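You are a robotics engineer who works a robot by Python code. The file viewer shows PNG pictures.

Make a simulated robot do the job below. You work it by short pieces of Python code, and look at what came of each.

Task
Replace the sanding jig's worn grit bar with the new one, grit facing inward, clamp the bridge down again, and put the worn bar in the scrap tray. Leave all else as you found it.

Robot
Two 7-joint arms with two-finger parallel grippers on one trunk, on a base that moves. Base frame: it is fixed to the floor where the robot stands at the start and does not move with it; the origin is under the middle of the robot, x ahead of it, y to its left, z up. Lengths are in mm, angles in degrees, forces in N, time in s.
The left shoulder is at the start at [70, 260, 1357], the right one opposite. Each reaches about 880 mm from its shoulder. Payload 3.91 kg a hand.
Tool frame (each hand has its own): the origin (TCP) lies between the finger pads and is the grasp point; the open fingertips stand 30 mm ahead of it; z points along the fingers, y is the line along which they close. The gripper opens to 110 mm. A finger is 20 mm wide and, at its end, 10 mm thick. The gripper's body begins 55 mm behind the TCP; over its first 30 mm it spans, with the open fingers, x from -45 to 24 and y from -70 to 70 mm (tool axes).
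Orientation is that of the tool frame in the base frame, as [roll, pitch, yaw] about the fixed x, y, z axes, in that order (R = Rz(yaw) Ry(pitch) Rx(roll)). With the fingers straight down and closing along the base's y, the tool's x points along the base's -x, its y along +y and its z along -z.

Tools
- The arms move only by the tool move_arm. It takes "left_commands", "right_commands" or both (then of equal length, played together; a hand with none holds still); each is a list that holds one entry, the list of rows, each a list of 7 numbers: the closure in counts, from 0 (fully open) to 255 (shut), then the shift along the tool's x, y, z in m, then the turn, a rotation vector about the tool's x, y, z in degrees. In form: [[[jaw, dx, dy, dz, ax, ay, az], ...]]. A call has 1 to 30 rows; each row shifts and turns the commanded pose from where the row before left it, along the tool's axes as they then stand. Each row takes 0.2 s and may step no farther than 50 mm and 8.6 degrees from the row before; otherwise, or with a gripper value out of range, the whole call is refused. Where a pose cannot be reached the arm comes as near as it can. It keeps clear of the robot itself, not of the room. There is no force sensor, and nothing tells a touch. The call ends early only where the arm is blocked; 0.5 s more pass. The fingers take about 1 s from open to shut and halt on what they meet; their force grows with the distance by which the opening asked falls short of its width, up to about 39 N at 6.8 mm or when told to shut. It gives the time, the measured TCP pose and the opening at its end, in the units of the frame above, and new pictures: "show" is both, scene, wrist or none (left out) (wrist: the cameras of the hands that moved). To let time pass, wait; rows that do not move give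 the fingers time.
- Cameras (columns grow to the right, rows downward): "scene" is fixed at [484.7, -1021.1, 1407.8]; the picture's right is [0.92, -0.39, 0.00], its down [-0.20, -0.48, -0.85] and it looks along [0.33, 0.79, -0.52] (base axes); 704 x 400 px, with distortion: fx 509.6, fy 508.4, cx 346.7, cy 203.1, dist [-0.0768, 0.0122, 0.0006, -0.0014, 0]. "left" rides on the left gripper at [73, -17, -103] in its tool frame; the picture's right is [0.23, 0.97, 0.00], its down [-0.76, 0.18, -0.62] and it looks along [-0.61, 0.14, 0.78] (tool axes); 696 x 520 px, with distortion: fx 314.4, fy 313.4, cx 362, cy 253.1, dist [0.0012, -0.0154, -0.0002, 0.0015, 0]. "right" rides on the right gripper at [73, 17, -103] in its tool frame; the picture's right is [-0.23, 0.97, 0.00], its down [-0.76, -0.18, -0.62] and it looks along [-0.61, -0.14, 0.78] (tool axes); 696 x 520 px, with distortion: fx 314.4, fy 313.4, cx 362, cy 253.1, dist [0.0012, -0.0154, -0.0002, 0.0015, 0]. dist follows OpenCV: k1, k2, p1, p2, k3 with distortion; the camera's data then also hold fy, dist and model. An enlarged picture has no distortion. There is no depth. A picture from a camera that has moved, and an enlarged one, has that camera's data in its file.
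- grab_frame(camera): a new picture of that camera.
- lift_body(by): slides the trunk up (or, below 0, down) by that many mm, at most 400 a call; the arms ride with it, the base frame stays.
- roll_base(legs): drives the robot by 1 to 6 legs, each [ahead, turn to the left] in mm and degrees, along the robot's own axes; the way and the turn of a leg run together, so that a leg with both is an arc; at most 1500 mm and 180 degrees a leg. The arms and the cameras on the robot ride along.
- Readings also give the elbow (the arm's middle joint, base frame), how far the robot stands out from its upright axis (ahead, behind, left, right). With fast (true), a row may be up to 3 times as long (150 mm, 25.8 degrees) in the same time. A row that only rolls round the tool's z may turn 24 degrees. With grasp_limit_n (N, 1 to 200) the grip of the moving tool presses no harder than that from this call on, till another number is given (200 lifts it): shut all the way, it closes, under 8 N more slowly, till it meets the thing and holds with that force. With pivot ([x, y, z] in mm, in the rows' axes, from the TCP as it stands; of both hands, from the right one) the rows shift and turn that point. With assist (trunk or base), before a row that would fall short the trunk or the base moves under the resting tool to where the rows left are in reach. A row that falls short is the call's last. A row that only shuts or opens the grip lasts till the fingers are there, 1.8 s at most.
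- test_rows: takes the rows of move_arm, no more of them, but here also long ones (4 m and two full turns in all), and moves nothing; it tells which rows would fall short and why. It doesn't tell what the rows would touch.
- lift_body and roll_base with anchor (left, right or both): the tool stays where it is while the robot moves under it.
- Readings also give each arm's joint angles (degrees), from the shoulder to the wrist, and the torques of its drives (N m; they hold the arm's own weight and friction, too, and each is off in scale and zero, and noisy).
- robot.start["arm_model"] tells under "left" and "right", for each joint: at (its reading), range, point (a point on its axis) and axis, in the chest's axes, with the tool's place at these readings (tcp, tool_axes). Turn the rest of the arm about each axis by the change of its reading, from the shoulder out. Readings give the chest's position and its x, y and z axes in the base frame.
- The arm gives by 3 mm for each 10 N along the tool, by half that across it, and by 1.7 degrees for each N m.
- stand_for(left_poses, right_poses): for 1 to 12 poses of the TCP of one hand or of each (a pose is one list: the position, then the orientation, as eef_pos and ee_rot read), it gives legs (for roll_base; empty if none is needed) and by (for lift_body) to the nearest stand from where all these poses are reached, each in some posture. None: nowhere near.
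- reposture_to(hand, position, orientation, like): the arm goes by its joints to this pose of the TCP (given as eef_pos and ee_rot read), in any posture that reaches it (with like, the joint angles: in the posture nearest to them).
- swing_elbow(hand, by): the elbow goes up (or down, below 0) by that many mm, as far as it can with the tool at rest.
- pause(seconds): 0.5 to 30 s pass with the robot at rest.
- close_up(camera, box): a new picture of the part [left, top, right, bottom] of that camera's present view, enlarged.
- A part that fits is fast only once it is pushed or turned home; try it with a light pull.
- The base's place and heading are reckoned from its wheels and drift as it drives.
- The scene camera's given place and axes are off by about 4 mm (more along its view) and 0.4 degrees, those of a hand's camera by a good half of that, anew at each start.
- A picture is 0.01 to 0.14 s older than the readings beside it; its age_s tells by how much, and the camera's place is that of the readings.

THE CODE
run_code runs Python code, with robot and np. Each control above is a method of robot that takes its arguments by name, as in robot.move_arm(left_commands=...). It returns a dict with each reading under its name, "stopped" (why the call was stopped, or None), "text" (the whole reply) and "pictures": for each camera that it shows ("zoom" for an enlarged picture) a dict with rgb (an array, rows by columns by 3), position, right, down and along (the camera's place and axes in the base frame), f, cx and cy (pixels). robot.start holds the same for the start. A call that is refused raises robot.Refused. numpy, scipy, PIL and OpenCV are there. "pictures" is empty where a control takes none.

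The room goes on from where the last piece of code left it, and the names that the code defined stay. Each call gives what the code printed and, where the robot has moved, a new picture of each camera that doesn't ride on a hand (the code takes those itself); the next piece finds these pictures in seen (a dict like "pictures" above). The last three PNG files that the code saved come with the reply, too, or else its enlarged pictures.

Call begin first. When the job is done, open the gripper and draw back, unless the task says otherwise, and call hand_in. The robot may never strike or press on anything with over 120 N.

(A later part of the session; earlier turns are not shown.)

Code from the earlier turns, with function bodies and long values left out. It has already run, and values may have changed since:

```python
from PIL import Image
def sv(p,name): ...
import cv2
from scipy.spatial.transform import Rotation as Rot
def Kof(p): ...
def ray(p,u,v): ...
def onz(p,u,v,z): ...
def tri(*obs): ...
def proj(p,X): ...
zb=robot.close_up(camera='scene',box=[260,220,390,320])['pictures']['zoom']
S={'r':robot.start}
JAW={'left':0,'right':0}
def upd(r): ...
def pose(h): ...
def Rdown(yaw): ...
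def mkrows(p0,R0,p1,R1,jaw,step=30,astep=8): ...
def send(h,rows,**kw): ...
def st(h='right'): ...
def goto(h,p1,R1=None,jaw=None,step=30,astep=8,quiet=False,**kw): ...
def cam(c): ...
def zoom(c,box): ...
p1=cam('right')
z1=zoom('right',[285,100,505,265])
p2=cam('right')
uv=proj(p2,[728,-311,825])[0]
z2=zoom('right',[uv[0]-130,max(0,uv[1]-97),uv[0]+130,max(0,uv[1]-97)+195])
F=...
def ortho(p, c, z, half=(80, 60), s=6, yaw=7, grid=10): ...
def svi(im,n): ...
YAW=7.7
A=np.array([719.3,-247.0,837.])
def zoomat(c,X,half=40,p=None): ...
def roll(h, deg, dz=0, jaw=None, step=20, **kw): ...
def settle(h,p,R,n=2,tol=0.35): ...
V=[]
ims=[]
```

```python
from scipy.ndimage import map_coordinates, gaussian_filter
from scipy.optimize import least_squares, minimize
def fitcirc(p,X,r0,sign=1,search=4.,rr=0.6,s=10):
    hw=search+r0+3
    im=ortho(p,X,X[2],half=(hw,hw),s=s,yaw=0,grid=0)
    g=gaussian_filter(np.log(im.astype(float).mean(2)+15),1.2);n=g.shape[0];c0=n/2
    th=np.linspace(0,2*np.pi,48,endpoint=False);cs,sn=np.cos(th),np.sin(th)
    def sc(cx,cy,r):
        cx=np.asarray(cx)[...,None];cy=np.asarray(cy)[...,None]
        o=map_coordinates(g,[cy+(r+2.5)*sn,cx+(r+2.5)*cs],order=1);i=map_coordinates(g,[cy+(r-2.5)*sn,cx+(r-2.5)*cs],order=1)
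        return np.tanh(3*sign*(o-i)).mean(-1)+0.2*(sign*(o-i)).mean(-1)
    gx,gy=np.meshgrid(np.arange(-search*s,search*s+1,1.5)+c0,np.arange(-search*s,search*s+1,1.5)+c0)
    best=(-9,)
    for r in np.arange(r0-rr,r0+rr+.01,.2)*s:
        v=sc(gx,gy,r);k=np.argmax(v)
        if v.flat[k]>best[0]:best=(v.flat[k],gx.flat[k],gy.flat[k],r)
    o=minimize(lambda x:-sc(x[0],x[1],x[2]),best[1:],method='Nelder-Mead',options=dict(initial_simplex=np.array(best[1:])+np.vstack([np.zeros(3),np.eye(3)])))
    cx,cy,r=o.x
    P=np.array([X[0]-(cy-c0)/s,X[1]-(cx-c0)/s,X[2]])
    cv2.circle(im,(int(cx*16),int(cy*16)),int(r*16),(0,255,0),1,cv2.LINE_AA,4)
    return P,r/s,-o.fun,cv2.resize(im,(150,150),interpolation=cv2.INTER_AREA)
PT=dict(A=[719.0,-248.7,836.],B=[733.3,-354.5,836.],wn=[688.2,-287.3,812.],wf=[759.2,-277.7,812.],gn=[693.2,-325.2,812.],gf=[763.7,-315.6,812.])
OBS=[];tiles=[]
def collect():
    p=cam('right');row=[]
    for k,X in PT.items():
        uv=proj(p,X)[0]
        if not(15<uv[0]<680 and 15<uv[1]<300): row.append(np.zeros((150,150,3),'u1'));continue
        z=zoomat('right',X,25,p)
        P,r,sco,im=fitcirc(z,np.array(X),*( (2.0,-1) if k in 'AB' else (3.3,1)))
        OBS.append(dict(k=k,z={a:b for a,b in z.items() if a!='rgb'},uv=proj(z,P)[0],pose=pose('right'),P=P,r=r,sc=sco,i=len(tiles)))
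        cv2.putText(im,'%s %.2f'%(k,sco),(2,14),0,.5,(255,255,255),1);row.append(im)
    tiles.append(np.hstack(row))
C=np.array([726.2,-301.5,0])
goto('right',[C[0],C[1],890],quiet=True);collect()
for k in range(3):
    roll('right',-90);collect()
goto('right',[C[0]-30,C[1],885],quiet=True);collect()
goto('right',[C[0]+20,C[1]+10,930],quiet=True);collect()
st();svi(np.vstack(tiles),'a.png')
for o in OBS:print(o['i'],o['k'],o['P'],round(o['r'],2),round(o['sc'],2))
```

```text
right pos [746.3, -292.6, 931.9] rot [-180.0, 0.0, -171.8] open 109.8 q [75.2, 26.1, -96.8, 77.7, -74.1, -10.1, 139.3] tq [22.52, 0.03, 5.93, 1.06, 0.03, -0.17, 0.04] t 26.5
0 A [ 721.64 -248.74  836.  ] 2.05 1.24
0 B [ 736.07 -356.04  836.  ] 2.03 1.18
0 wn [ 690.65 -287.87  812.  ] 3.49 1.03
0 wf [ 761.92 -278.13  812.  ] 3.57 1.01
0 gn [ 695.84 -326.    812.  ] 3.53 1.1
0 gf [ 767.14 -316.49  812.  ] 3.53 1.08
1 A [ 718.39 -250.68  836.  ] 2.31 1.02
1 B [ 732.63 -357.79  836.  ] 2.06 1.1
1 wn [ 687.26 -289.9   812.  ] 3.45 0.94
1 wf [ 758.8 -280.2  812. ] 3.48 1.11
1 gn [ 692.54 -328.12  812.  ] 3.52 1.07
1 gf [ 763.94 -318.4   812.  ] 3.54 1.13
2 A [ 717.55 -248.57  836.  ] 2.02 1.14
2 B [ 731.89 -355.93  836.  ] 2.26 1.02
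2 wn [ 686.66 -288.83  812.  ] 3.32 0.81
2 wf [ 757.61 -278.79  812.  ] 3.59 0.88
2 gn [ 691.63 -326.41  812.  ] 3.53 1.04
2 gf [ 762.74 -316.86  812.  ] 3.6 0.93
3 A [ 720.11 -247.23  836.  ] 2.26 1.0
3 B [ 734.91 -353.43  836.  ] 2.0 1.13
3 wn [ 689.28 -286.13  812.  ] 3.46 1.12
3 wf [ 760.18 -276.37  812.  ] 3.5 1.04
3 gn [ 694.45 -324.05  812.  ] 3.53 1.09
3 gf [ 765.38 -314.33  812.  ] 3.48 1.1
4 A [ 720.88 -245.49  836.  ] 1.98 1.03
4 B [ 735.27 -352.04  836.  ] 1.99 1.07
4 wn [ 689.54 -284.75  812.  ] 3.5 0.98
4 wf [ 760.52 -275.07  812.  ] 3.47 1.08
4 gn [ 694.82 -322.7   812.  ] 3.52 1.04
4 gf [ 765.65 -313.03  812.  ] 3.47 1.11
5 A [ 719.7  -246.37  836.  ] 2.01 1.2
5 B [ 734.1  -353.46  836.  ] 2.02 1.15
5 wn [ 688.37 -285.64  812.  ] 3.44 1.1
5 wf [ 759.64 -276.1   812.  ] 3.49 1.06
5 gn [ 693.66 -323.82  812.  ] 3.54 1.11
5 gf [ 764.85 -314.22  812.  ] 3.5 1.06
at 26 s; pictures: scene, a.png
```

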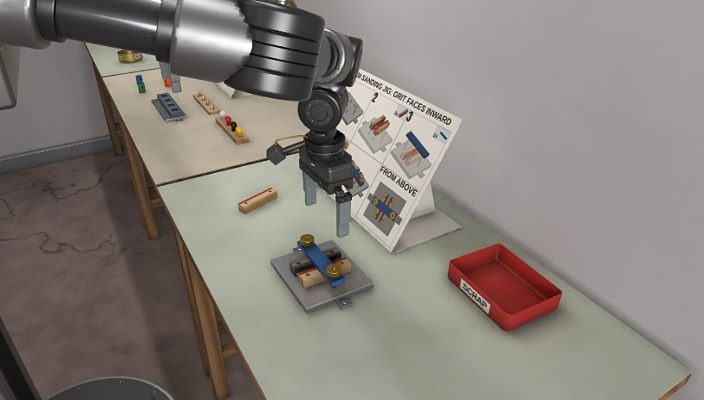

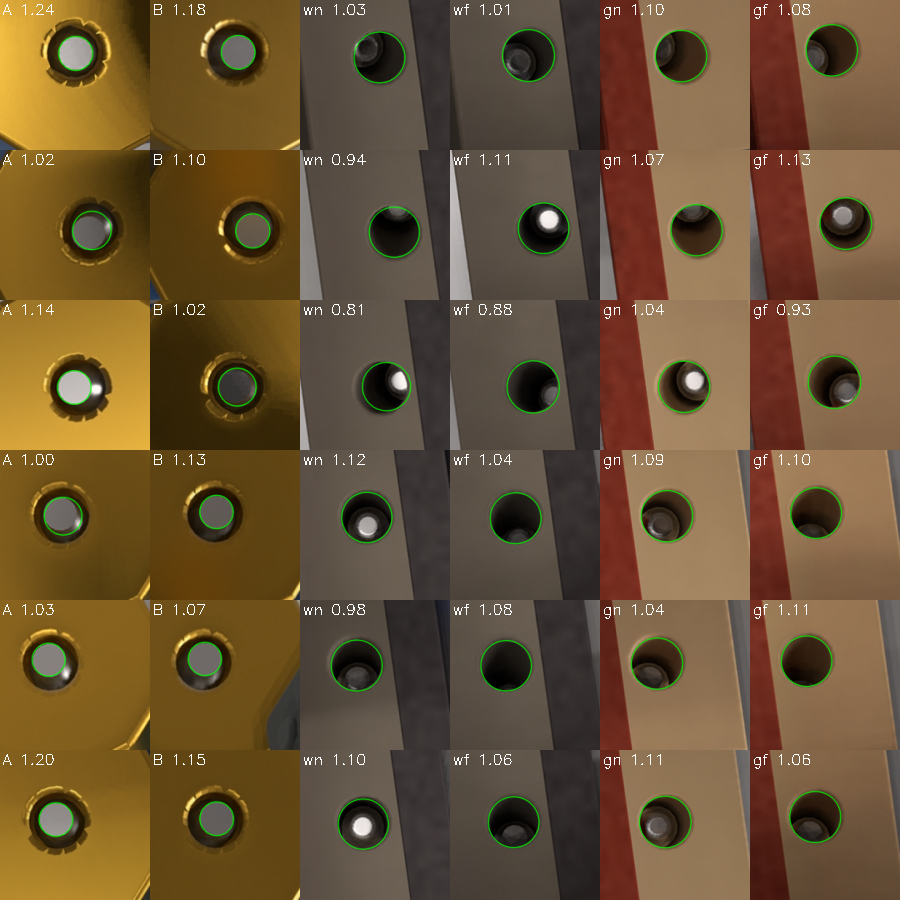

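```python
def tilt(ax,deg,yaw=YAW): return Rdown(yaw)*Rot.from_euler(ax,deg,degrees=True)
for pos,R in [([700,-301,915],tilt('y',-25)),([745,-301,915],tilt('y',20)),([726,-325,925],tilt('x',-22)),([726,-280,925],tilt('x',22))]:
    print(R.apply([0,0,1]))
    goto('right',pos,R);collect()
goto('right',[726,-301,920],Rdown(YAW))
svi(np.vstack(tiles[6:]),'a.png')
def corr(p,x):
    q=dict(p);M=np.array([p['right'],p['down'],p['along']]).T
    q['position']=np.array(p['position'])+M@x[:3]
    M2=M@Rot.from_rotvec(x[3:6],degrees=True).as_matrix()
    q['right'],q['down'],q['along']=M2.T
    return q
keys=list(PT);nv=len(tiles)
good=[o for o in OBS if o['sc']>0.9 and (o['r']<2.15 if o['k'] in 'AB' else 3.38<o['r']<3.65)]
def res(x):
    out=[]
    for o in good:
        X=x[6+3*keys.index(o['k']):][:3];w=x[24+6*o['i']:][:6]
        T=o['pose'][0];X=T+Rot.from_rotvec(w[3:],degrees=True).apply(X-T)+w[:3]
        oo,d=ray(corr(o['z'],x[:6]),*o['uv']);e=(X-oo)-d*((X-oo)@d);out+=list(e/0.1)
    out+=list(x[:3]/2.5)+list(x[3:6]/.3)+list((x[24:].reshape(-1,6)/np.array([.3,.3,.3,.1,.1,.1])).ravel())
    return np.array(out)
x0=np.r_[np.zeros(6),np.ravel([PT[k] for k in keys]),np.zeros(6*nv)]
sol=least_squares(res,x0,loss='soft_l1');x=sol.x
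sd=np.sqrt(np.diag(np.linalg.inv(sol.jac.T@sol.jac)))
print('cam',x[:6],sd[:6],'rms',np.sqrt((sol.fun[:3*len(good)]**2).mean())*.1,len(good))
for i,k in enumerate(keys):print(k,x[6+3*i:9+3*i],sd[6+3*i:9+3*i])
print(x[24:].reshape(-1,6))
```

```text
[ 0.42  0.06 -0.91]
right pos [698.7, -300.1, 913.2] rot [-180.0, 25.2, -172.4] open 109.8 q [66.5, 37.9, -98.4, 107.0, -58.1, -46.5, 146.8] tq [19.25, 0.72, 6.77, 2.19, 0.54, -0.23, -0.01] t 27.8
[-0.34 -0.05 -0.94]
right pos [744.4, -300.7, 915.8] rot [179.8, -20.1, -172.1] open 109.8 q [77.9, 10.0, -116.0, 43.3, -78.7, 22.9, 122.4] tq [24.98, -0.49, 3.64, -1.93, -0.45, 0.1, 0.07] t 29.7
[-0.05  0.37 -0.93]
right pos [727.5, -325.0, 923.7] rot [158.1, -0.4, -172.7] open 109.8 q [73.6, 41.2, -100.3, 84.3, -53.5, 6.6, 130.8] tq [20.93, 1.72, 6.71, -0.05, 0.51, 0.31, 0.04] t 31.1
[ 0.05 -0.37 -0.93]
right pos [725.1, -279.6, 926.6] rot [-158.1, 0.2, -172.4] open 109.8 q [82.3, 9.0, -119.3, 75.8, -79.0, -8.7, 159.1] tq [23.71, -1.8, 4.89, -1.03, -0.78, -0.22, 0.03] t 32.7
right pos [724.7, -303.3, 920.9] rot [-179.7, 0.3, -171.9] open 109.8 q [80.9, 26.9, -112.1, 85.0, -63.2, -6.4, 146.5] tq [22.06, 0.38, 5.49, 0.62, 0.05, -0.21, -0.04] t 33.8
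cam [-1.61 -0.24  0.77 -0.02 -0.19  0.04] [0.49 0.58 1.24 0.09 0.17 0.17] rms 0.028414589735182672 53
A [ 719.75 -248.91  837.26] [0.27 0.4  0.67]
B [ 733.79 -354.77  837.4 ] [0.28 0.43 0.68]
wn [ 688.86 -287.73  812.94] [0.32 0.25 0.74]
wf [ 759.53 -278.33  812.81] [0.33 0.27 0.77]
gn [ 693.96 -325.57  812.93] [0.3  0.29 0.74]
gf [ 764.56 -316.17  812.89] [0.35 0.26 0.77]
[[-0.06  0.29  0.05  0.03 -0.01 -0.02]
 [-0.38 -0.05  0.36  0.01  0.06  0.02]
 [ 0.05 -1.02 -0.1  -0.03  0.01 -0.03]
 [ 0.35 -0.38 -0.68 -0.05 -0.01  0.05]
 [ 0.56  0.74 -0.76  0.03 -0.01  0.04]
 [-0.3  -0.07  0.23 -0.03  0.04 -0.03]
 [ 0.14 -0.18  0.36 -0.01 -0.1   0.01]
 [ 0.15 -0.24  0.25 -0.04 -0.06  0.01]
 [-0.02  0.33 -0.17  0.05  0.03  0.01]
 [-0.8   0.66 -0.09  0.05  0.08 -0.04]]
at 34 s; pictures: scene, a.png
```

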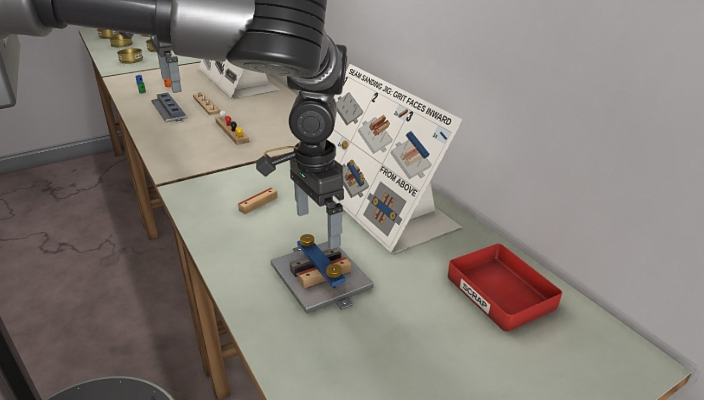

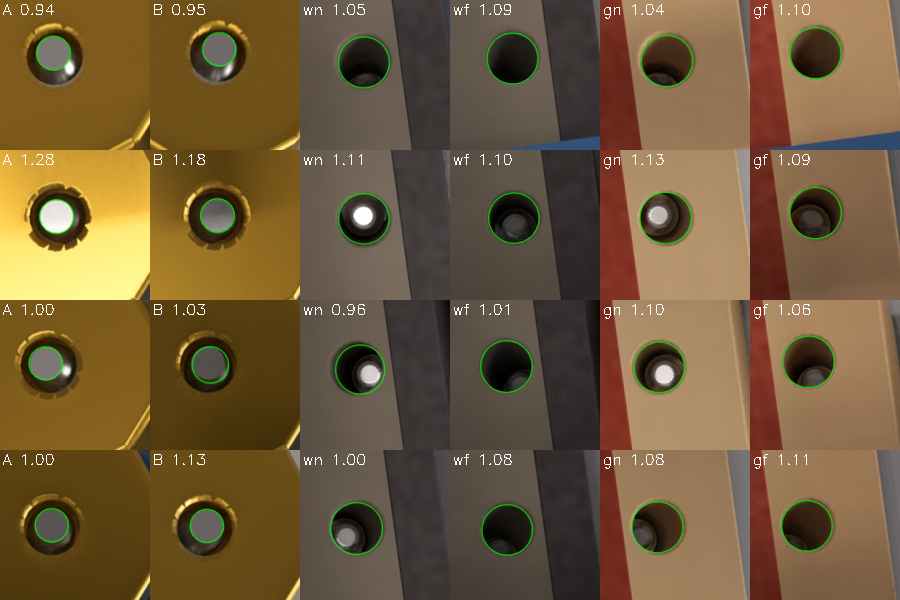

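```python
CX=x[:6].copy()
PT={k:x[6+3*i:9+3*i].copy() for i,k in enumerate(keys)}
A,B=PT['A'],PT['B']
ex=(PT['wf']-PT['wn']+PT['gf']-PT['gn'])[:2];YAW=float(np.degrees(np.arctan2(ex[1],ex[0])));print(YAW,np.degrees(np.arctan2(B[0]-A[0],A[1]-B[1])),np.linalg.norm(A-B),np.linalg.norm(PT['wf']-PT['wn']))
def o2w(c,z,u,v,half=(22,22),s=10,yaw=7.7):
    e1=np.array([np.cos(np.radians(yaw)),np.sin(np.radians(yaw)),0]);e2=np.array([-e1[1],e1[0],0])
    return np.array([c[0],c[1],z])+e1*(half[1]-v/s)+e2*(half[0]-u/s)
A0=[719.3,-247.0]
def triV(uvs):
    obs=[]
    for i,uv in uvs.items():
        u,v=uv[0]-440*(i%2),uv[1]-440*(i//2)
        obs.append((corr(V[i]['z'],CX),*proj(V[i]['z'],o2w(A0,836,u,v))[0]))
    return tri(*obs)
print('nut vtx',triV({0:(204,73),1:(657,113),2:(241,529),3:(668,502)}))
print('nut vtx',triV({0:(355,199),1:(807,237),2:(392,649),3:(818,625)}))
print('bridge corner far',triV({0:(39,150),1:(569,139),2:(103,476),3:(455,501)}))
print('bridge corner near',triV({0:(41,399),1:(569,389),2:(102,727),3:(456,750)}))
cp=lambda p:corr(p,CX)
print('plate',tri((cp(V[0]['p']),378,13),(cp(p1),487,71),(cp(V[1]['p']),1171-696,161),(cp(V[3]['p']),949-696,661-520)))
print('plate',tri((cp(V[0]['p']),412,232),(cp(p2),467,180),(cp(V[1]['p']),973-696,202),(cp(V[3]['p']),1173-696,605-520),(cp(V[2]['p']),296,550-520)))
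z=zoom('scene',[290,225,360,295]);sv(z,'a.png')
z=cp(zoomat('right',[726,-301,825],65));svi(ortho(z,(A+B)/2,812.9,half=(80,60),s=7,yaw=YAW),'b.png')
```

```text
7.584268439727903 7.556521329001562 106.79273602957498 71.29077909321376
nut vtx (array([ 732.65, -245.43,  836.35]), [0.48, 0.76, 0.25, 0.21])
nut vtx (array([ 722.49, -261.91,  836.04]), [0.44, 0.83, 0.39, 0.21])
bridge corner far (array([ 730.61, -229.34,  821.94]), [0.39, 0.87, 0.4, 0.23])
bridge corner near (array([ 703.72, -233.01,  822.15]), [0.46, 0.95, 0.48, 0.31])
plate (array([ 647.7 , -232.79,  789.93]), [0.46, 0.43, 0.65, 0.53])
plate (array([ 784.42, -214.41,  790.4 ]), [0.78, 1.37, 1.05, 1.18, 0.16])
at 34 s; pictures: a.png, b.png
```

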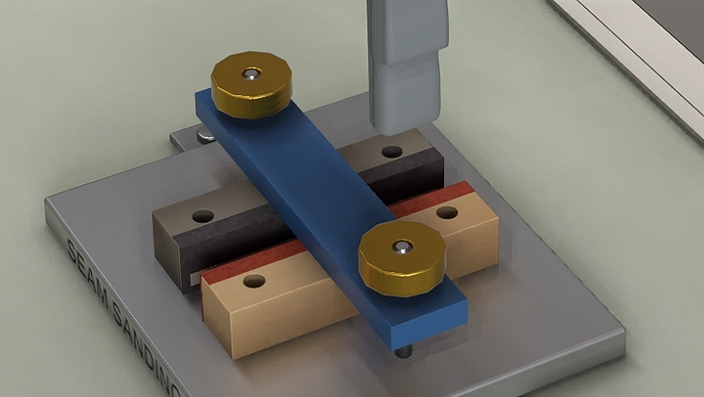

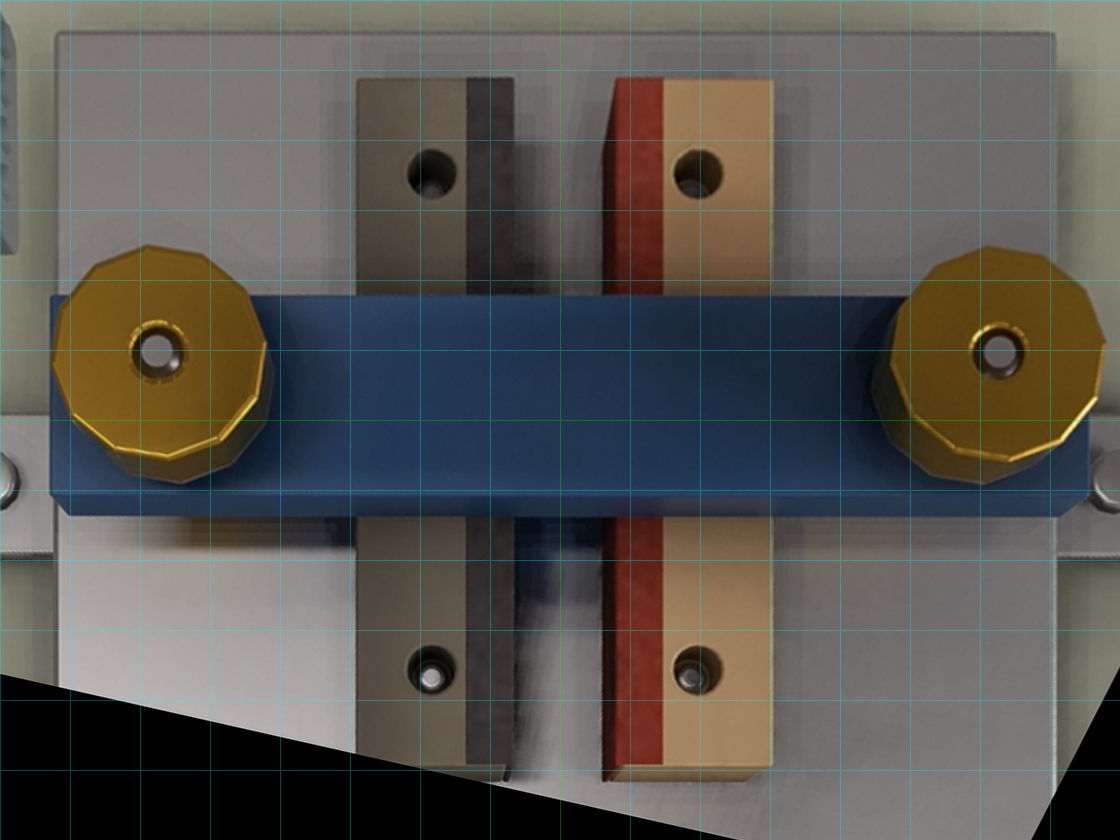

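```python
def test(h,p1,R1):
    p0,R0=pose(h);rows=mkrows(p0,R0,p1,R1,JAW[h],40,8)
    print(robot.test_rows(**{h+'_commands':[rows[:30]]})['text'])
test('right',[630,-314,875],tilt('y',-48))
goto('right',[660,-310,920],tilt('y',-25))
goto('right',[630,-314,875],tilt('y',-48))
SIDE=pose('right')
p=cp(cam('right'));sv(p,'c.png')
sideA0=cp(zoomat('right',A-[0,0,15],30,p));sideB0=cp(zoomat('right',B-[0,0,15],30,p))
svi(np.hstack([sideA0['rgb'][::-1,::-1],sideB0['rgb'][::-1,::-1]]),'a.png');print(p['position'])
```

```text
every row is in reach
right pos [661.1, -307.3, 917.0] rot [179.6, 24.9, -172.4] open 109.8 q [75.9, 36.7, -115.7, 115.1, -52.2, -47.7, 157.4] tq [18.64, -0.32, 5.04, 1.55, 0.32, -0.35, -0.06] t 35.2
right pos [639.6, -313.6, 887.3] rot [-179.8, 41.7, -172.2] open 109.8 q [70.9, 36.6, -140.2, 117.4, 17.1, -70.8, 111.0] tq [16.14, 0.77, 3.22, 2.95, 0.99, -0.2, 0.02] t 36.4
[ 513.56 -314.37  916.59]
at 36 s; pictures: scene, c.png, a.png
```

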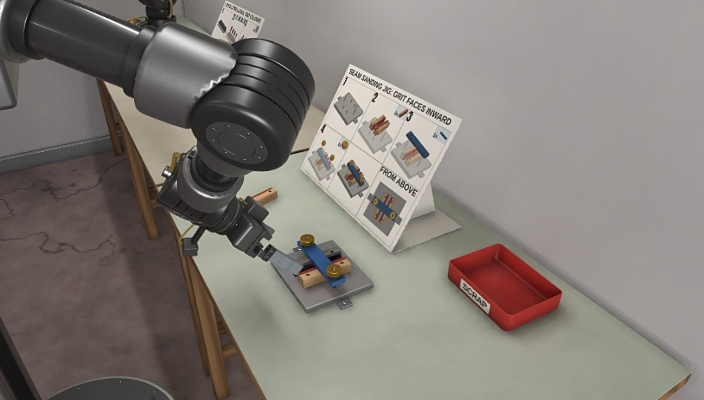

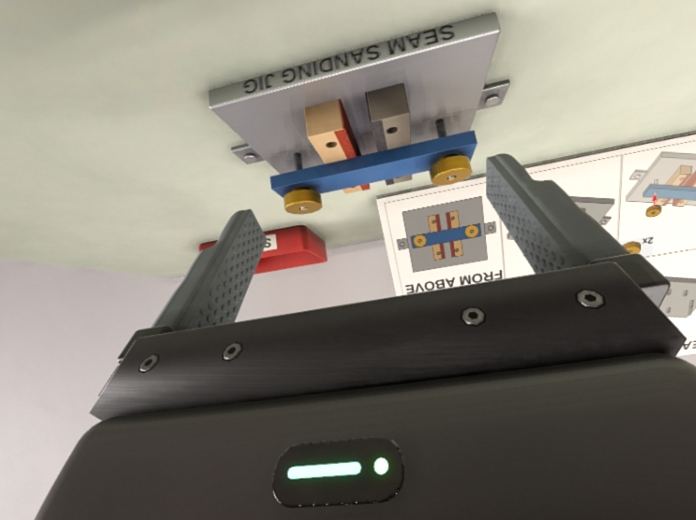

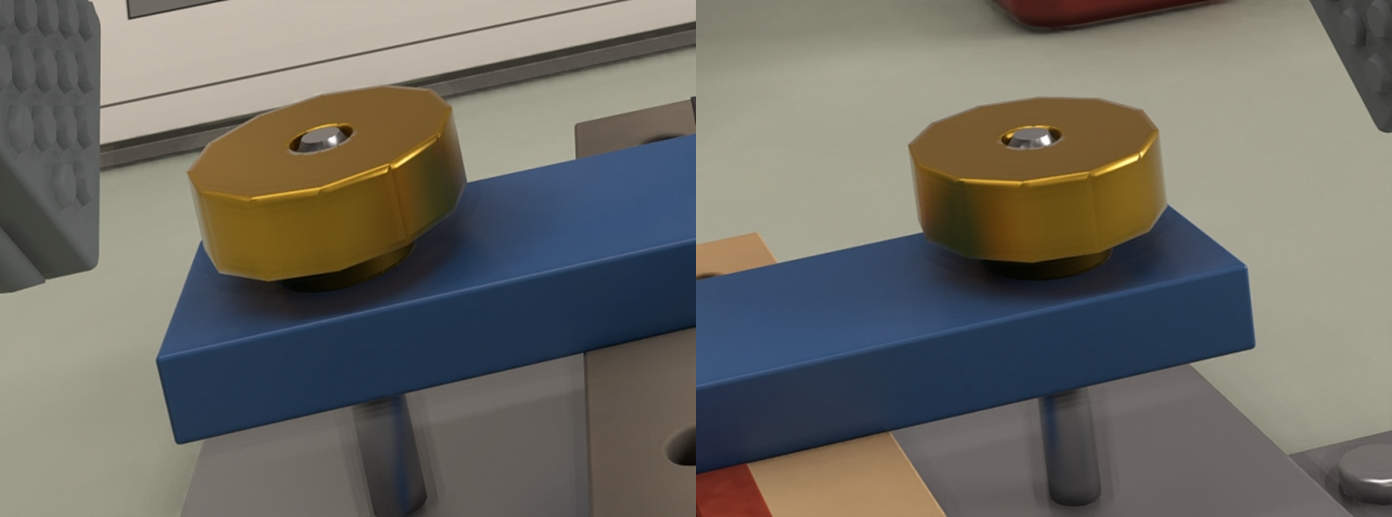

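```python
print(S['r']['text'])
_goto=goto
def send(h,rows,**kw):
    for i in range(0,len(rows),30):
        r=upd(robot.move_arm(**{h+'_commands':[rows[i:i+30]]},**kw))
        bad=[l for l in r['text'].split('\n') if any(w in l for w in('short','reach','block','stopp','back'))]
        if bad: print('NOTE',bad)
        if r.get('stopped') or bad: S['bad']=True;break
    return r
goto('right',[665,-305,920],tilt('y',-25))
goto('right',[A[0],A[1],900],Rdown(YAW))
print(S['r']['text'])
```

```text
clock: 36.4
left_eef_pos: [548.4, 257.7, 1039.2]
left_ee_rot: [179.9, -0.2, -173.5]
left_opening: 110.2
left_joint angles: [98.7, 51.4, -115.8, 122.7, -71.2, -5.5, 159.3]
left_joint torques: [15.53, -2.52, 8.48, 0.26, -0.06, -0.03, 0.05]
left_elbow: [433.0, 443.1, 1384.3]
right_eef_pos: [639.6, -313.6, 887.3]
right_ee_rot: [-179.8, 41.7, -172.2]
right_opening: 109.8
right_joint angles: [70.9, 36.6, -140.2, 117.4, 17.1, -70.8, 111.0]
right_joint torques: [16.14, 0.77, 3.22, 2.95, 0.99, -0.2, 0.02]
right_elbow: [576.2, -552.9, 1233.4]
right hand out of reach, approached as far as the arm can: row 3 (row 3: the arm can't take that pose from this posture; short by 14.0 mm and 6.0 degrees)
right joints allow a turn about the tool's z of: [180.0, -300.0]
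trunk travel left (down, up): [-870.0, 70.0]
robot x, y, heading: [167.8, -123.1, 6.3]
stands out: [483.0, 284.0, 615.0, 550.0]
chest position: [168.6, -126.5, 1360.2]
chest axes: [[0.9938, 0.1114, -0.0004], [-0.1114, 0.9938, -0.0003], [0.0003, 0.0003, 1.0]]
right pos [663.3, -307.0, 920.1] rot [179.8, 24.9, -172.7] open 109.8 q [65.0, 39.2, -97.2, 114.3, -64.5, -50.2, 154.6] tq [18.28, 0.45, 5.47, 2.29, 0.24, -0.45, 0.08] t 37.8
right pos [718.8, -247.1, 901.2] rot [-179.9, 0.2, -172.2] open 109.8 q [70.5, 21.0, -95.4, 77.4, -73.8, -15.2, 143.8] tq [22.3, -0.79, 5.71, 0.95, 0.19, -0.12, 0.03] t 39.2
clock: 39.2
left_eef_pos: [547.5, 258.1, 1040.3]
left_ee_rot: [179.9, -0.2, -173.5]
left_opening: 110.2
left_joint angles: [98.6, 51.4, -115.9, 122.6, -71.0, -5.6, 159.2]
left_joint torques: [16.58, -1.81, 8.27, 0.5, -0.09, -0.1, 0.08]
left_elbow: [433.0, 443.1, 1384.3]
right_eef_pos: [718.8, -247.1, 901.2]
right_ee_rot: [-179.9, 0.2, -172.2]
right_opening: 109.8
right_joint angles: [70.5, 21.0, -95.4, 77.4, -73.8, -15.2, 143.8]
right_joint torques: [22.3, -0.79, 5.71, 0.95, 0.19, -0.12, 0.03]
right_elbow: [618.5, -443.5, 1235.8]
right joints allow a turn about the tool's z of: [30.0, -340.0]
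trunk travel left (down, up): [-870.0, 70.0]
robot x, y, heading: [167.7, -123.1, 6.3]
stands out: [612.0, 284.0, 614.0, 440.0]
chest position: [167.2, -127.4, 1360.4]
chest axes: [[0.9938, 0.1114, 0.0004], [-0.1114, 0.9938, 0.0004], [-0.0003, -0.0004, 1.0]]
at 39 s; pictures: scene
```

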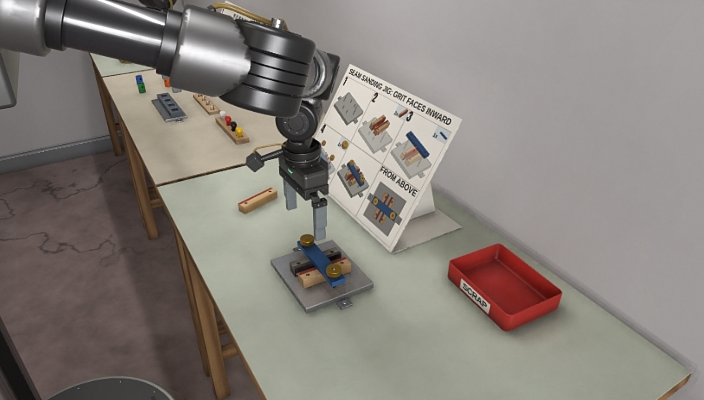

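```python
def jw(mm): return int(round(255*(1-mm/110.)))
FEAT={k:(PT[k],(2.0,-1) if k in 'AB' else (3.5,1)) for k in PT}
def loc(names=None,show=None,search=2.5):
    """true tool pose in the jig-fitted frame, from the right camera"""
    p=cp(cam('right'));T,R=pose('right');obs=[];tl=[]
    for k in (names or FEAT):
        X,(r0,sg)=FEAT[k];uv=proj(p,X)[0]
        if not(12<uv[0]<684 and 12<uv[1]<310):continue
        z=cp(zoomat('right',X,20,p));P,r,sc,im=fitcirc(z,X,r0,sg,search=search,rr=.2)
        ok=sc>0.9 and abs(r-r0)<0.15
        cv2.putText(im,'%s %.2f %s'%(k,sc,ok),(2,14),0,.5,(255,255,255),1);tl.append(im)
        if ok: obs.append((X,*ray(z,*proj(z,P)[0])))
    def f(w):
        out=[];dR=Rot.from_rotvec(w[3:],degrees=True)
        for X,o,d in obs:
            o2=T+w[:3]+dR.apply(o-T);d2=dR.apply(d);out+=list(((X-o2)-d2*((X-o2)@d2))/.07)
        return np.r_[out,w[:3]/.6,w[3:]/.1]
    w=least_squares(f,np.zeros(6),loss='soft_l1').x
    if show and tl: svi(np.hstack(tl),show)
    return T+w[:3],Rot.from_rotvec(w[3:],degrees=True)*R,len(obs)
def nudge(h,d=(0,0,0),dR=None,jaw=None,step=30,**kw):
    p0,R0=pose(h)
    return goto(h,p0+np.array(d,float),(dR*R0) if dR is not None else R0,jaw=jaw,step=step,quiet=True,**kw)
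def servo(P,R,names=None,n=3,tol=.3,step=30):
    for i in range(n+1):
        T,Rt,m=loc(names);e=np.array(P)-T;dR=R*Rt.inv()
        print('  err',e,dR.as_rotvec(degrees=True),'feat',m)
        if i==n or (np.linalg.norm(e)<tol and np.degrees(dR.magnitude())<.25):break
        nudge('right',e,dR,step=step)
    return T,Rt
def grip(jaw,h='right',**kw):
    JAW[h]=jaw;send(h,[[jaw,0,0,0,0,0,0]],**kw);return S['r'][h+'_opening']
goto('right',[A[0],A[1],875],Rdown(0),jaw=jw(48))
servo([A[0],A[1],875],Rdown(0))
nudge('right',[0,0,-19.5],step=10)
servo([A[0],A[1],855.5],Rdown(0));st()
sv(cam('right'),'a.png');sv(zoom('scene',[280,210,360,290]),'b.png')
```

```text
right pos [720.7, -248.5, 873.0] rot [-179.7, 0.0, -179.8] open 48.0 q [67.4, 20.1, -94.8, 73.0, -71.6, -16.6, 147.5] tq [23.25, -0.46, 5.46, 1.04, -0.02, -0.02, 0.03] t 40.3
  err [-0.47 -0.19  2.12] [ 0.32  0.01 -0.18] feat 5
  err [ 0.78 -1.39 -1.05] [-0.38 -0.37  0.39] feat 5
  err [-0.4   3.17 -1.01] [ 0.3   0.1  -0.24] feat 5
  err [-1.03 -1.73  0.82] [-0.09  0.34  0.31] feat 5
  err [-1.05 -2.5   0.3 ] [-0.14  0.28  0.33] feat 5
  err [-0.81  0.6  -1.6 ] [ 0.13 -0.41 -0.28] feat 5
  err [ 1.03 -0.12  0.72] [-0.14  0.28 -0.24] feat 5
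  err [ 2.02 -0.53 -0.02] [-0.04  0.14  0.24] feat 5
right pos [719.2, -247.8, 854.4] rot [179.9, 0.2, 179.8] open 48.0 q [65.5, 19.6, -95.0, 70.5, -69.1, -17.4, 145.3] tq [23.0, -0.17, 5.16, 1.39, 0.0, -0.14, 0.07] t 44.9
at 45 s; pictures: scene, a.png, b.png
```

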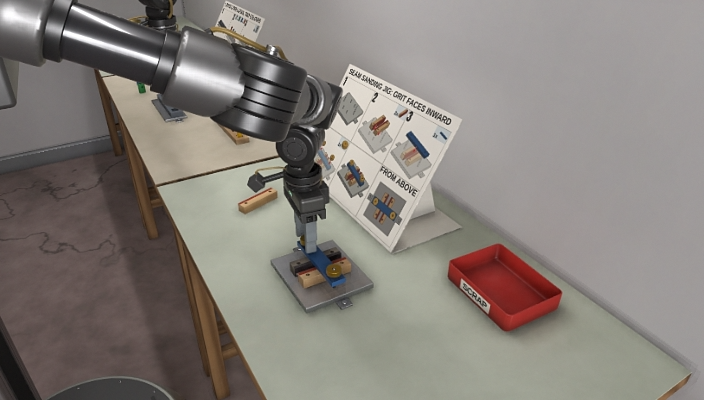

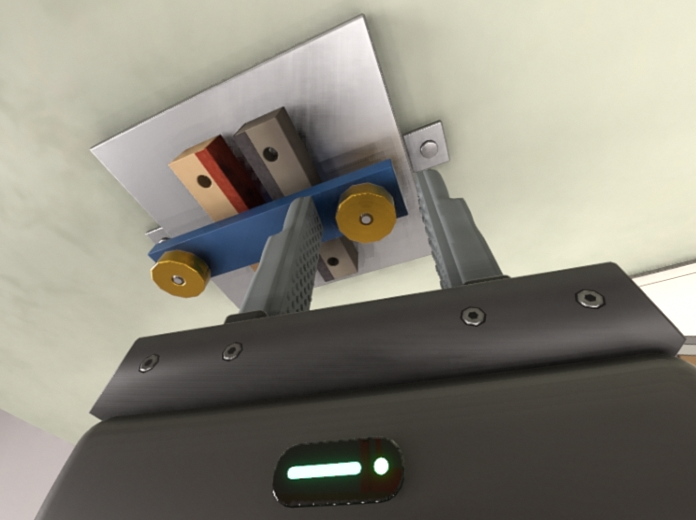

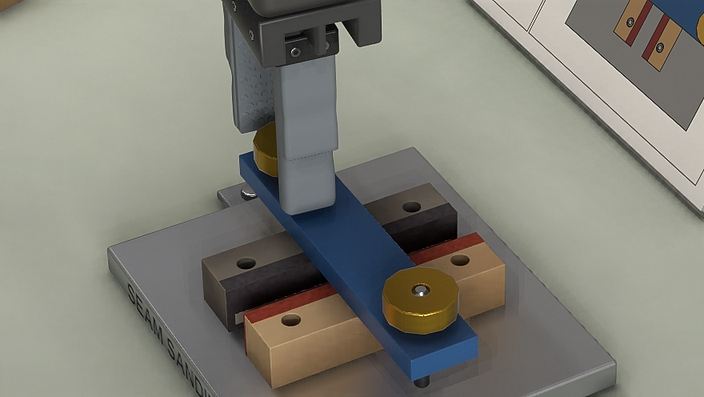

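```python
def wait(s=0.5): return upd(robot.pause(seconds=s))
def rep(tag):
    T,R,m=loc();p,Rr=pose('right');r=S['r']
    print(tag,'cam',T-[A[0],A[1],855],(R*Rdown(0).inv()).as_rotvec(degrees=True),'read',p-[A[0],A[1],855],(Rr*Rdown(0).inv()).as_rotvec(degrees=True),m,r['clock'],r['chest position'])
rep('now');wait();rep('wait');wait(1);rep('wait')
nudge('right',[0,0,15],step=10);rep('up15');wait();rep('wait');wait();rep('wait')
for d in ([1,0,0],[1,0,0],[-1,0,0],[0,1,0],[0,-1,0],[0,-1,0],[0,0,0],[0,0,0]):
    nudge('right',d);rep(str(d));wait();rep('  wait')
```

```text
now cam [-2.03  0.53  0.53] [ 0.04 -0.14 -0.25] read [-0.55  1.11 -0.6 ] [ 0.1 -0.2 -0.2] 5 44.9 [168.3, -126.0, 1360.8]
wait cam [-1.87  0.36  0.7 ] [ 0.05 -0.14 -0.24] read [-0.45  1.01 -0.5 ] [ 0.1 -0.2 -0.2] 5 45.4 [168.3, -126.1, 1360.8]
wait cam [-1.97  0.31  0.66] [ 0.05 -0.14 -0.24] read [-0.55  0.91 -0.5 ] [ 0.1 -0.2 -0.2] 5 46.4 [168.3, -126.2, 1360.8]
up15 cam [-0.21 -0.8  14.54] [ 0.2  -0.38 -0.23] read [-1.05  0.21 14.6 ] [ 0.2 -0.4 -0.2] 5 47.1 [168.2, -126.2, 1360.8]
wait cam [-0.32 -1.15 14.2 ] [ 0.1  -0.29 -0.22] read [-1.15 -0.19 14.4 ] [ 0.1 -0.3 -0.2] 5 47.6 [168.3, -126.2, 1360.8]
wait cam [-1.1  -0.94 14.9 ] [ 0.05 -0.25 -0.27] read [ 0.15  0.01 14.6 ] [ 0.1 -0.3 -0.2] 5 48.1 [168.3, -126.2, 1360.8]
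[1, 0, 0] cam [ 2.13 -0.94 15.78] [ 0.14 -0.3  -0.17] read [ 1.55 -1.09 14.9 ] [ 0.1 -0.3 -0.2] 5 48.6 [168.3, -126.2, 1360.8]
  wait cam [ 2.07 -0.82 15.81] [ 0.12 -0.27 -0.16] read [ 1.45 -0.99 15.  ] [ 0.1 -0.3 -0.2] 5 49.1 [168.3, -126.1, 1360.8]
[1, 0, 0] cam [ 1.3  -0.37 14.23] [ 0.06 -0.25 -0.23] read [ 2.05  0.01 14.2 ] [ 0.1 -0.3 -0.2] 5 49.6 [168.3, -126.1, 1360.8]
  wait cam [ 1.16 -0.18 14.34] [ 0.06 -0.27 -0.23] read [ 1.95  0.21 14.3 ] [ 0.1 -0.3 -0.2] 5 50.1 [168.3, -126.2, 1360.8]
[-1, 0, 0] cam [ 0.28 -0.01 15.33] [ 0.12 -0.29 -0.32] read [ 0.35  0.11 15.1 ] [ 0.1 -0.3 -0.2] 5 50.5 [168.3, -126.2, 1360.8]
  wait cam [ 0.29 -0.08 15.27] [ 0.12 -0.28 -0.32] read [ 0.35  0.01 15.  ] [ 0.1 -0.3 -0.2] 5 51.0 [168.3, -126.1, 1360.8]
[0, 1, 0] cam [-0.28  0.19 13.38] [ 0.08 -0.24 -0.25] read [ 0.55  0.71 13.1 ] [ 0.1 -0.3 -0.2] 5 51.5 [168.3, -126.1, 1360.8]
  wait cam [-0.36  0.19 13.46] [ 0.09 -0.25 -0.25] read [ 0.45  0.71 13.1 ] [ 0.1 -0.3 -0.2] 5 52.0 [168.3, -126.2, 1360.8]
[0, -1, 0] cam [ 2.01 -1.08 13.71] [ 0.06 -0.34 -0.27] read [ 1.65 -0.69 13.3 ] [-0.  -0.3 -0.2] 5 52.6 [169.2, -126.3, 1360.7]
  wait cam [ 1.89 -0.8  13.77] [ 0.14 -0.35 -0.27] read [ 1.55 -0.49 13.4 ] [ 0.1 -0.3 -0.2] 5 53.1 [169.2, -126.4, 1360.7]
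[0, -1, 0] cam [-0.19 -2.31 14.58] [ 0.03 -0.28 -0.26] read [ 1.35 -1.19 13.3 ] [ 0.1 -0.3 -0.2] 5 53.4 [169.2, -126.3, 1360.7]
  wait cam [-0.22 -2.36 14.53] [ 0.   -0.28 -0.26] read [ 1.35 -1.19 13.3 ] [ 0.1 -0.3 -0.2] 5 53.9 [169.2, -126.3, 1360.7]
[0, 0, 0] cam [-1.38 -1.68 14.37] [ 0.01 -0.29 -0.26] read [ 0.25 -0.59 13.1 ] [ 0.1 -0.3 -0.2] 5 54.2 [169.2, -126.4, 1360.7]
  wait cam [-1.38 -1.66 14.5 ] [ 0.02 -0.29 -0.26] read [ 0.25 -0.49 13.2 ] [ 0.1 -0.3 -0.2] 5 54.7 [169.2, -126.4, 1360.7]
[0, 0, 0] cam [-1.33 -1.62 14.46] [ 0.   -0.29 -0.26] read [ 0.25 -0.49 13.2 ] [ 0.1 -0.3 -0.2] 5 55.0 [169.2, -126.3, 1360.7]
  wait cam [-1.34 -1.6  14.48] [ 0.01 -0.29 -0.27] read [ 0.25 -0.49 13.2 ] [ 0.1 -0.3 -0.2] 5 55.5 [169.2, -126.4, 1360.7]
at 56 s; pictures: scene, 377_zoom.png, 378_zoom.png, 379_zoom.png
```

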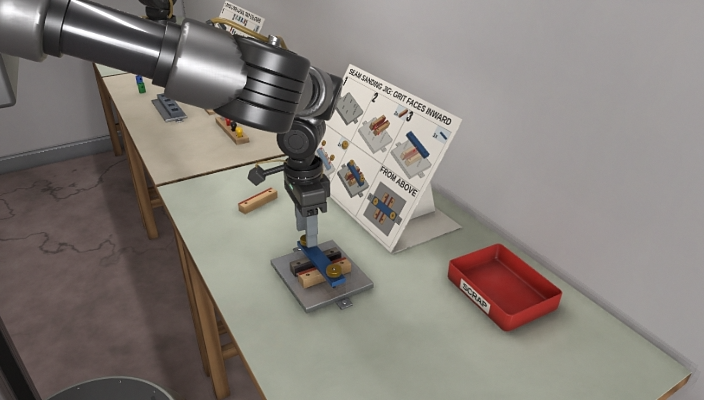

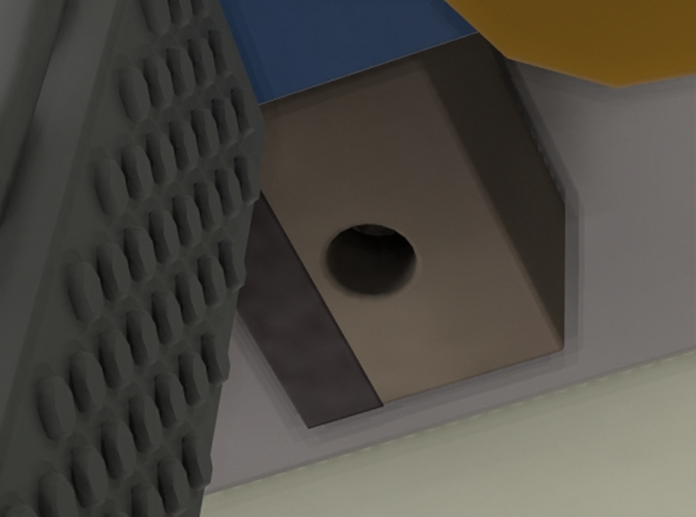

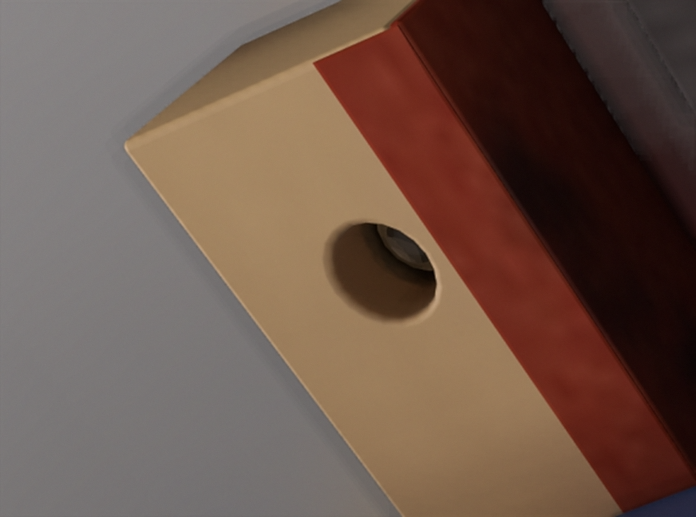

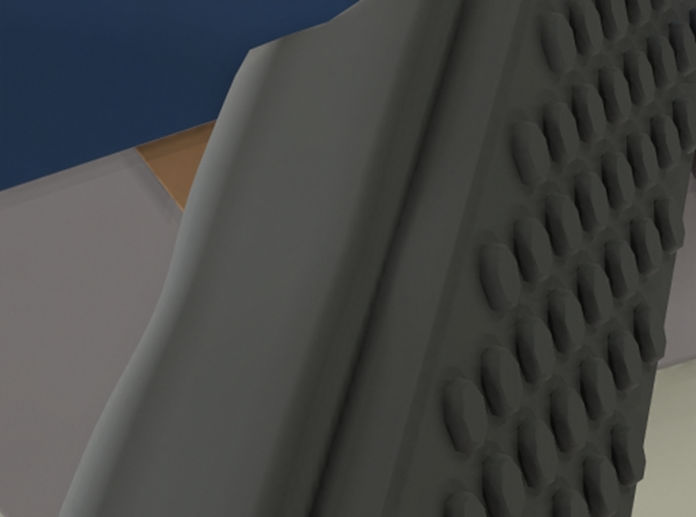

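```python
offs=[];rots=[]
p=cam('right');T,R=pose('right')
def mount(p,T,R):
    M=np.array([p['right'],p['down'],p['along']]).T
    return R.inv().apply(np.array(p['position'])-T),R.inv().as_matrix()@M
for v in V: 
    o,M=mount(v['p'],*v['pose']);offs.append(o);rots.append(M)
seen_i=set()
for o_ in OBS:
    if o_['i'] in seen_i: continue
    seen_i.add(o_['i']);offs.append(o_['pose'][1].inv().apply(np.array(o_['z']['position'])-o_['pose'][0]))
o,M=mount(p,T,R);offs.append(o);rots.append(M)
print(np.array(offs),np.mean(offs,0),np.std(offs,0))
np.set_printoptions(precision=4)
for M in rots: print(M.T.ravel())
z=zoomat('right',A,20,p)
print({k:v for k,v in z.items() if k!='rgb'});print({k:v for k,v in p.items() if k!='rgb'})
np.set_printoptions(precision=2)
```

```text
[[  74.55   17.59 -103.99]
 [  71.76   19.66 -103.23]
 [  71.13   16.69 -103.55]
 [  73.06   15.06 -103.46]
 [  74.11   15.29 -104.23]
 [  71.29   16.57 -104.28]
 [  73.21   17.66 -103.79]
 [  74.01   17.81 -103.2 ]
 [  73.68   18.22 -103.33]
 [  75.09   18.09 -103.2 ]
 [  73.93   16.6  -104.97]
 [  74.38   16.74 -103.17]
 [  74.77   17.93 -102.7 ]
 [  76.02   18.22 -103.43]
 [  72.22   17.53 -103.45]] [  73.55   17.31 -103.6 ] [1.38 1.14 0.55]
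[-0.2279  0.9737 -0.0012 -0.7614 -0.179  -0.6231 -0.6069 -0.141   0.7821]
[-0.2284  0.9735 -0.0004 -0.7628 -0.1793 -0.6214 -0.605  -0.1417  0.7834]
[-0.2294  0.9733  0.002  -0.7614 -0.1781 -0.6233 -0.6062 -0.1445  0.782 ]
[-0.2254  0.9742  0.0006 -0.7624 -0.176  -0.6228 -0.6067 -0.1408  0.7824]
[-0.2263  0.974  -0.0018 -0.7617 -0.1783 -0.6228 -0.607  -0.1395  0.7823]
{'position': array([ 647.3, -231.8,  971.3]), 'right': array([0.2297, 0.9732, 0.0047]), 'down': array([ 0.7578, -0.182 ,  0.6265]), 'along': array([ 0.6106, -0.1403, -0.7794]), 'f': 1975.6, 'cx': 354.4, 'cy': 599.6, 'age_s': 0.042}
{'position': array([ 647.3, -231.8,  971.3]), 'right': array([0.2297, 0.9732, 0.0047]), 'down': array([ 0.7578, -0.182 ,  0.6265]), 'along': array([ 0.6106, -0.1403, -0.7794]), 'f': 314.4, 'cx': 362.0, 'cy': 253.1, 'fy': 313.4, 'dist': array([ 0.0012, -0.0154, -0.0002,  0.0015,  0.    ]), 'model': 'radial', 'age_s': 0.042}
at 56 s; pictures: 382_zoom.png
```

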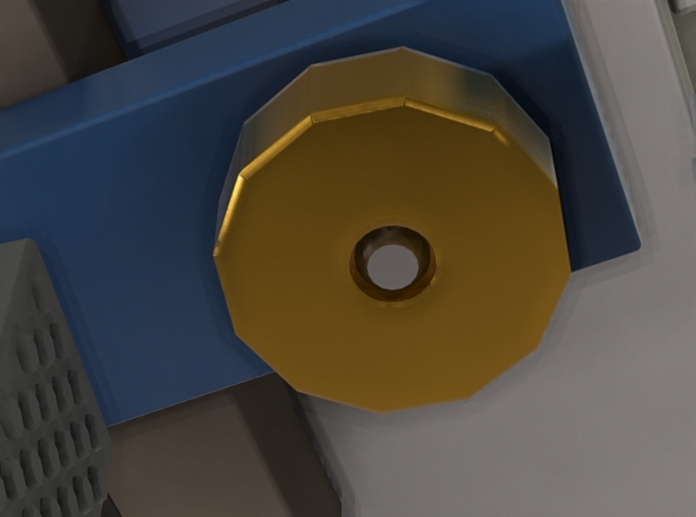

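```python
goto('right',[726.5,-301.8,885],Rdown(0),jaw=0)
def collect2():
    p=cam('right');i=len(tiles);tiles.append(None)
    for k,(X,(r0,sg)) in FEAT.items():
        uv=proj(p,X)[0]
        if not(15<uv[0]<680 and 15<uv[1]<300):continue
        z=zoomat('right',X,20,p);P,r,sco,im=fitcirc(z,X,r0,sg,search=4.5,rr=.2)
        OBS.append(dict(k=k,z={a:b for a,b in z.items() if a!='rgb'},uv=proj(z,P)[0],pose=pose('right'),P=P,r=r,sc=sco,i=i))
i0=len(tiles)
for k in range(11):
    if k: roll('right',30)
    wait();collect2()
for k in range(10):
    roll('right',-30);wait();collect2()
st()
good=[o for o in OBS if o['sc']>0.9 and (abs(o['r']-2)<.13 if o['k'] in 'AB' else 3.38<o['r']<3.65)]
views={}
for o in good: views.setdefault(o['i'],o)
def Mof(p): return np.array([p['right'],p['down'],p['along']]).T
OFFN=np.mean([v['pose'][1].inv().apply(np.array(v['z']['position'])-v['pose'][0]) for v in views.values()],0)
RN=Rot.concatenate([v['pose'][1].inv()*Rot.from_matrix(Mof(v['z'])) for v in views.values()]).mean()
print(OFFN,len(good),len(views));OFFN=np.clip(OFFN,[72.5,16.5,-103.5],[73.5,17.5,-102.5])
vi=list(views);
for o in good:
    o['dc']=np.array([(o['uv'][0]-o['z']['cx'])/o['z']['f'],(o['uv'][1]-o['z']['cy'])/o['z']['f'],1]);o['dc']/=np.linalg.norm(o['dc'])
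DC=np.array([o['dc'] for o in good]);IV=np.array([vi.index(o['i']) for o in good]);IK=np.array([keys.index(o['k']) for o in good])
Tr=np.array([views[i]['pose'][0] for i in vi]);Rr=Rot.concatenate([views[i]['pose'][1] for i in vi])
Cp=np.array([views[i]['z']['position'] for i in vi]);Cr=Rot.from_matrix(np.array([Mof(views[i]['z']) for i in vi]))
def res2(x):
    off=OFFN+x[:3];Rm=RN*Rot.from_rotvec(x[3:6],degrees=True);P=x[6:24].reshape(-1,3);w=x[24:].reshape(-1,6)
    T=Tr+w[:,:3];R=Rot.from_rotvec(w[:,3:],degrees=True)*Rr
    o=(T+R.apply(off))[IV];d=(R*Rm)[IV].apply(DC);v=P[IK]-o;e=v-d*(v*d).sum(1)[:,None]
    ec=T+R.apply(OFFN)-Cp;er=((R*RN)*Cr.inv()).as_rotvec(degrees=True)
    return np.r_[e.ravel()/.05,(w/[.6,.6,.5,.07,.07,.07]).ravel(),(ec/[.9,.9,.6]).ravel(),er.ravel()/.08,x[:3]/2.5,x[3:6]/.3]
sol=least_squares(res2,np.r_[np.zeros(6),np.ravel([PT[k] for k in keys]),np.zeros(6*len(vi))],loss='soft_l1');x=sol.x
sd=np.sqrt(np.diag(np.linalg.inv(sol.jac.T@sol.jac)))
print('mount',x[:6],sd[:6],'rms',np.sqrt((sol.fun[:3*len(good)]**2).mean())*.05)
for i,k in enumerate(keys):print(k,x[6+3*i:9+3*i],sd[6+3*i:9+3*i])
w=x[24:].reshape(-1,6);print(w.std(0));print(np.hstack([Tr+w[:,:3]-[726.5,-301.8,885],w[:,:3]])[10:])
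```

```text
right pos [726.9, -301.0, 885.2] rot [-180.0, -0.2, 179.8] open 109.9 q [68.4, 27.0, -94.4, 76.4, -71.5, -15.1, 144.2] tq [21.56, 0.6, 5.3, 1.24, 0.11, -0.17, -0.01] t 56.4
right pos [727.9, -301.2, 885.2] rot [-180.0, -0.4, 180.0] open 109.9 q [67.7, 27.4, -91.7, 76.5, -73.6, -16.1, 143.6] tq [22.1, -0.16, 5.91, 0.95, 0.14, 0.03, 0.05] t 85.0
[  73.45   17.03 -103.76] 151 31
mount [ 0.36 -1.54 -1.29  0.01 -0.25  0.19] [0.47 0.27 1.12 0.03 0.09 0.11] rms 0.020832282300415186
A [ 721.05 -248.5   836.7 ] [0.2  0.34 0.81]
B [ 735.03 -355.9   836.5 ] [0.21 0.34 0.81]
wn [ 689.65 -287.76  811.75] [0.27 0.17 0.86]
wf [ 761.32 -278.4   811.76] [0.27 0.2  0.86]
gn [ 694.68 -326.14  811.73] [0.25 0.2  0.86]
gf [ 766.32 -316.79  811.77] [0.29 0.18 0.86]
[0.64 0.45 0.42 0.05 0.04 0.07]
[[-0.12 -0.04  0.07 -0.62 -0.44 -0.73]
 [ 0.26  0.1   0.38  0.16 -0.3   0.38]
 [ 0.42  0.17  0.98  0.32 -0.33  0.38]
 [ 0.6   0.14  0.18 -0.3   0.84  0.48]
 [ 0.35  0.06  0.42 -0.35  0.86  0.62]
 [-0.18  0.02  0.18 -0.58  0.82  0.48]
 [ 0.14  0.1   0.53 -0.56  0.7   0.43]
 [ 0.38 -0.45  0.91  1.08 -0.25  0.41]
 [ 0.5  -0.32  1.28  1.2  -0.32  0.48]
 [ 0.22 -0.08  0.72  1.22 -0.18  0.42]
 [ 0.5  -0.07  0.39 -0.6  -0.37 -0.31]
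 [ 0.46 -0.95  0.98 -0.44  0.25  0.58]
 [-0.04 -0.73  0.77 -0.44  0.37  0.47]
 [ 0.37 -0.44  0.53 -0.63  0.36  0.43]
 [ 0.73 -0.57  1.06 -0.87  0.23 -0.64]
 [ 0.24 -0.28  0.88 -0.96  0.42 -0.62]
 [ 0.26 -0.42  1.02 -0.84  0.48 -0.38]
 [ 0.54 -0.35  1.52 -0.76  0.55 -0.58]
 [-0.16  0.02  0.17 -1.46  0.42 -0.03]
 [ 0.16  0.28  0.42 -1.24  0.18  0.12]
 [ 0.68 -0.1   0.69 -0.72 -0.7   0.49]]
at 85 s; pictures: scene, 569_zoom.png, 570_zoom.png, 571_zoom.png
```

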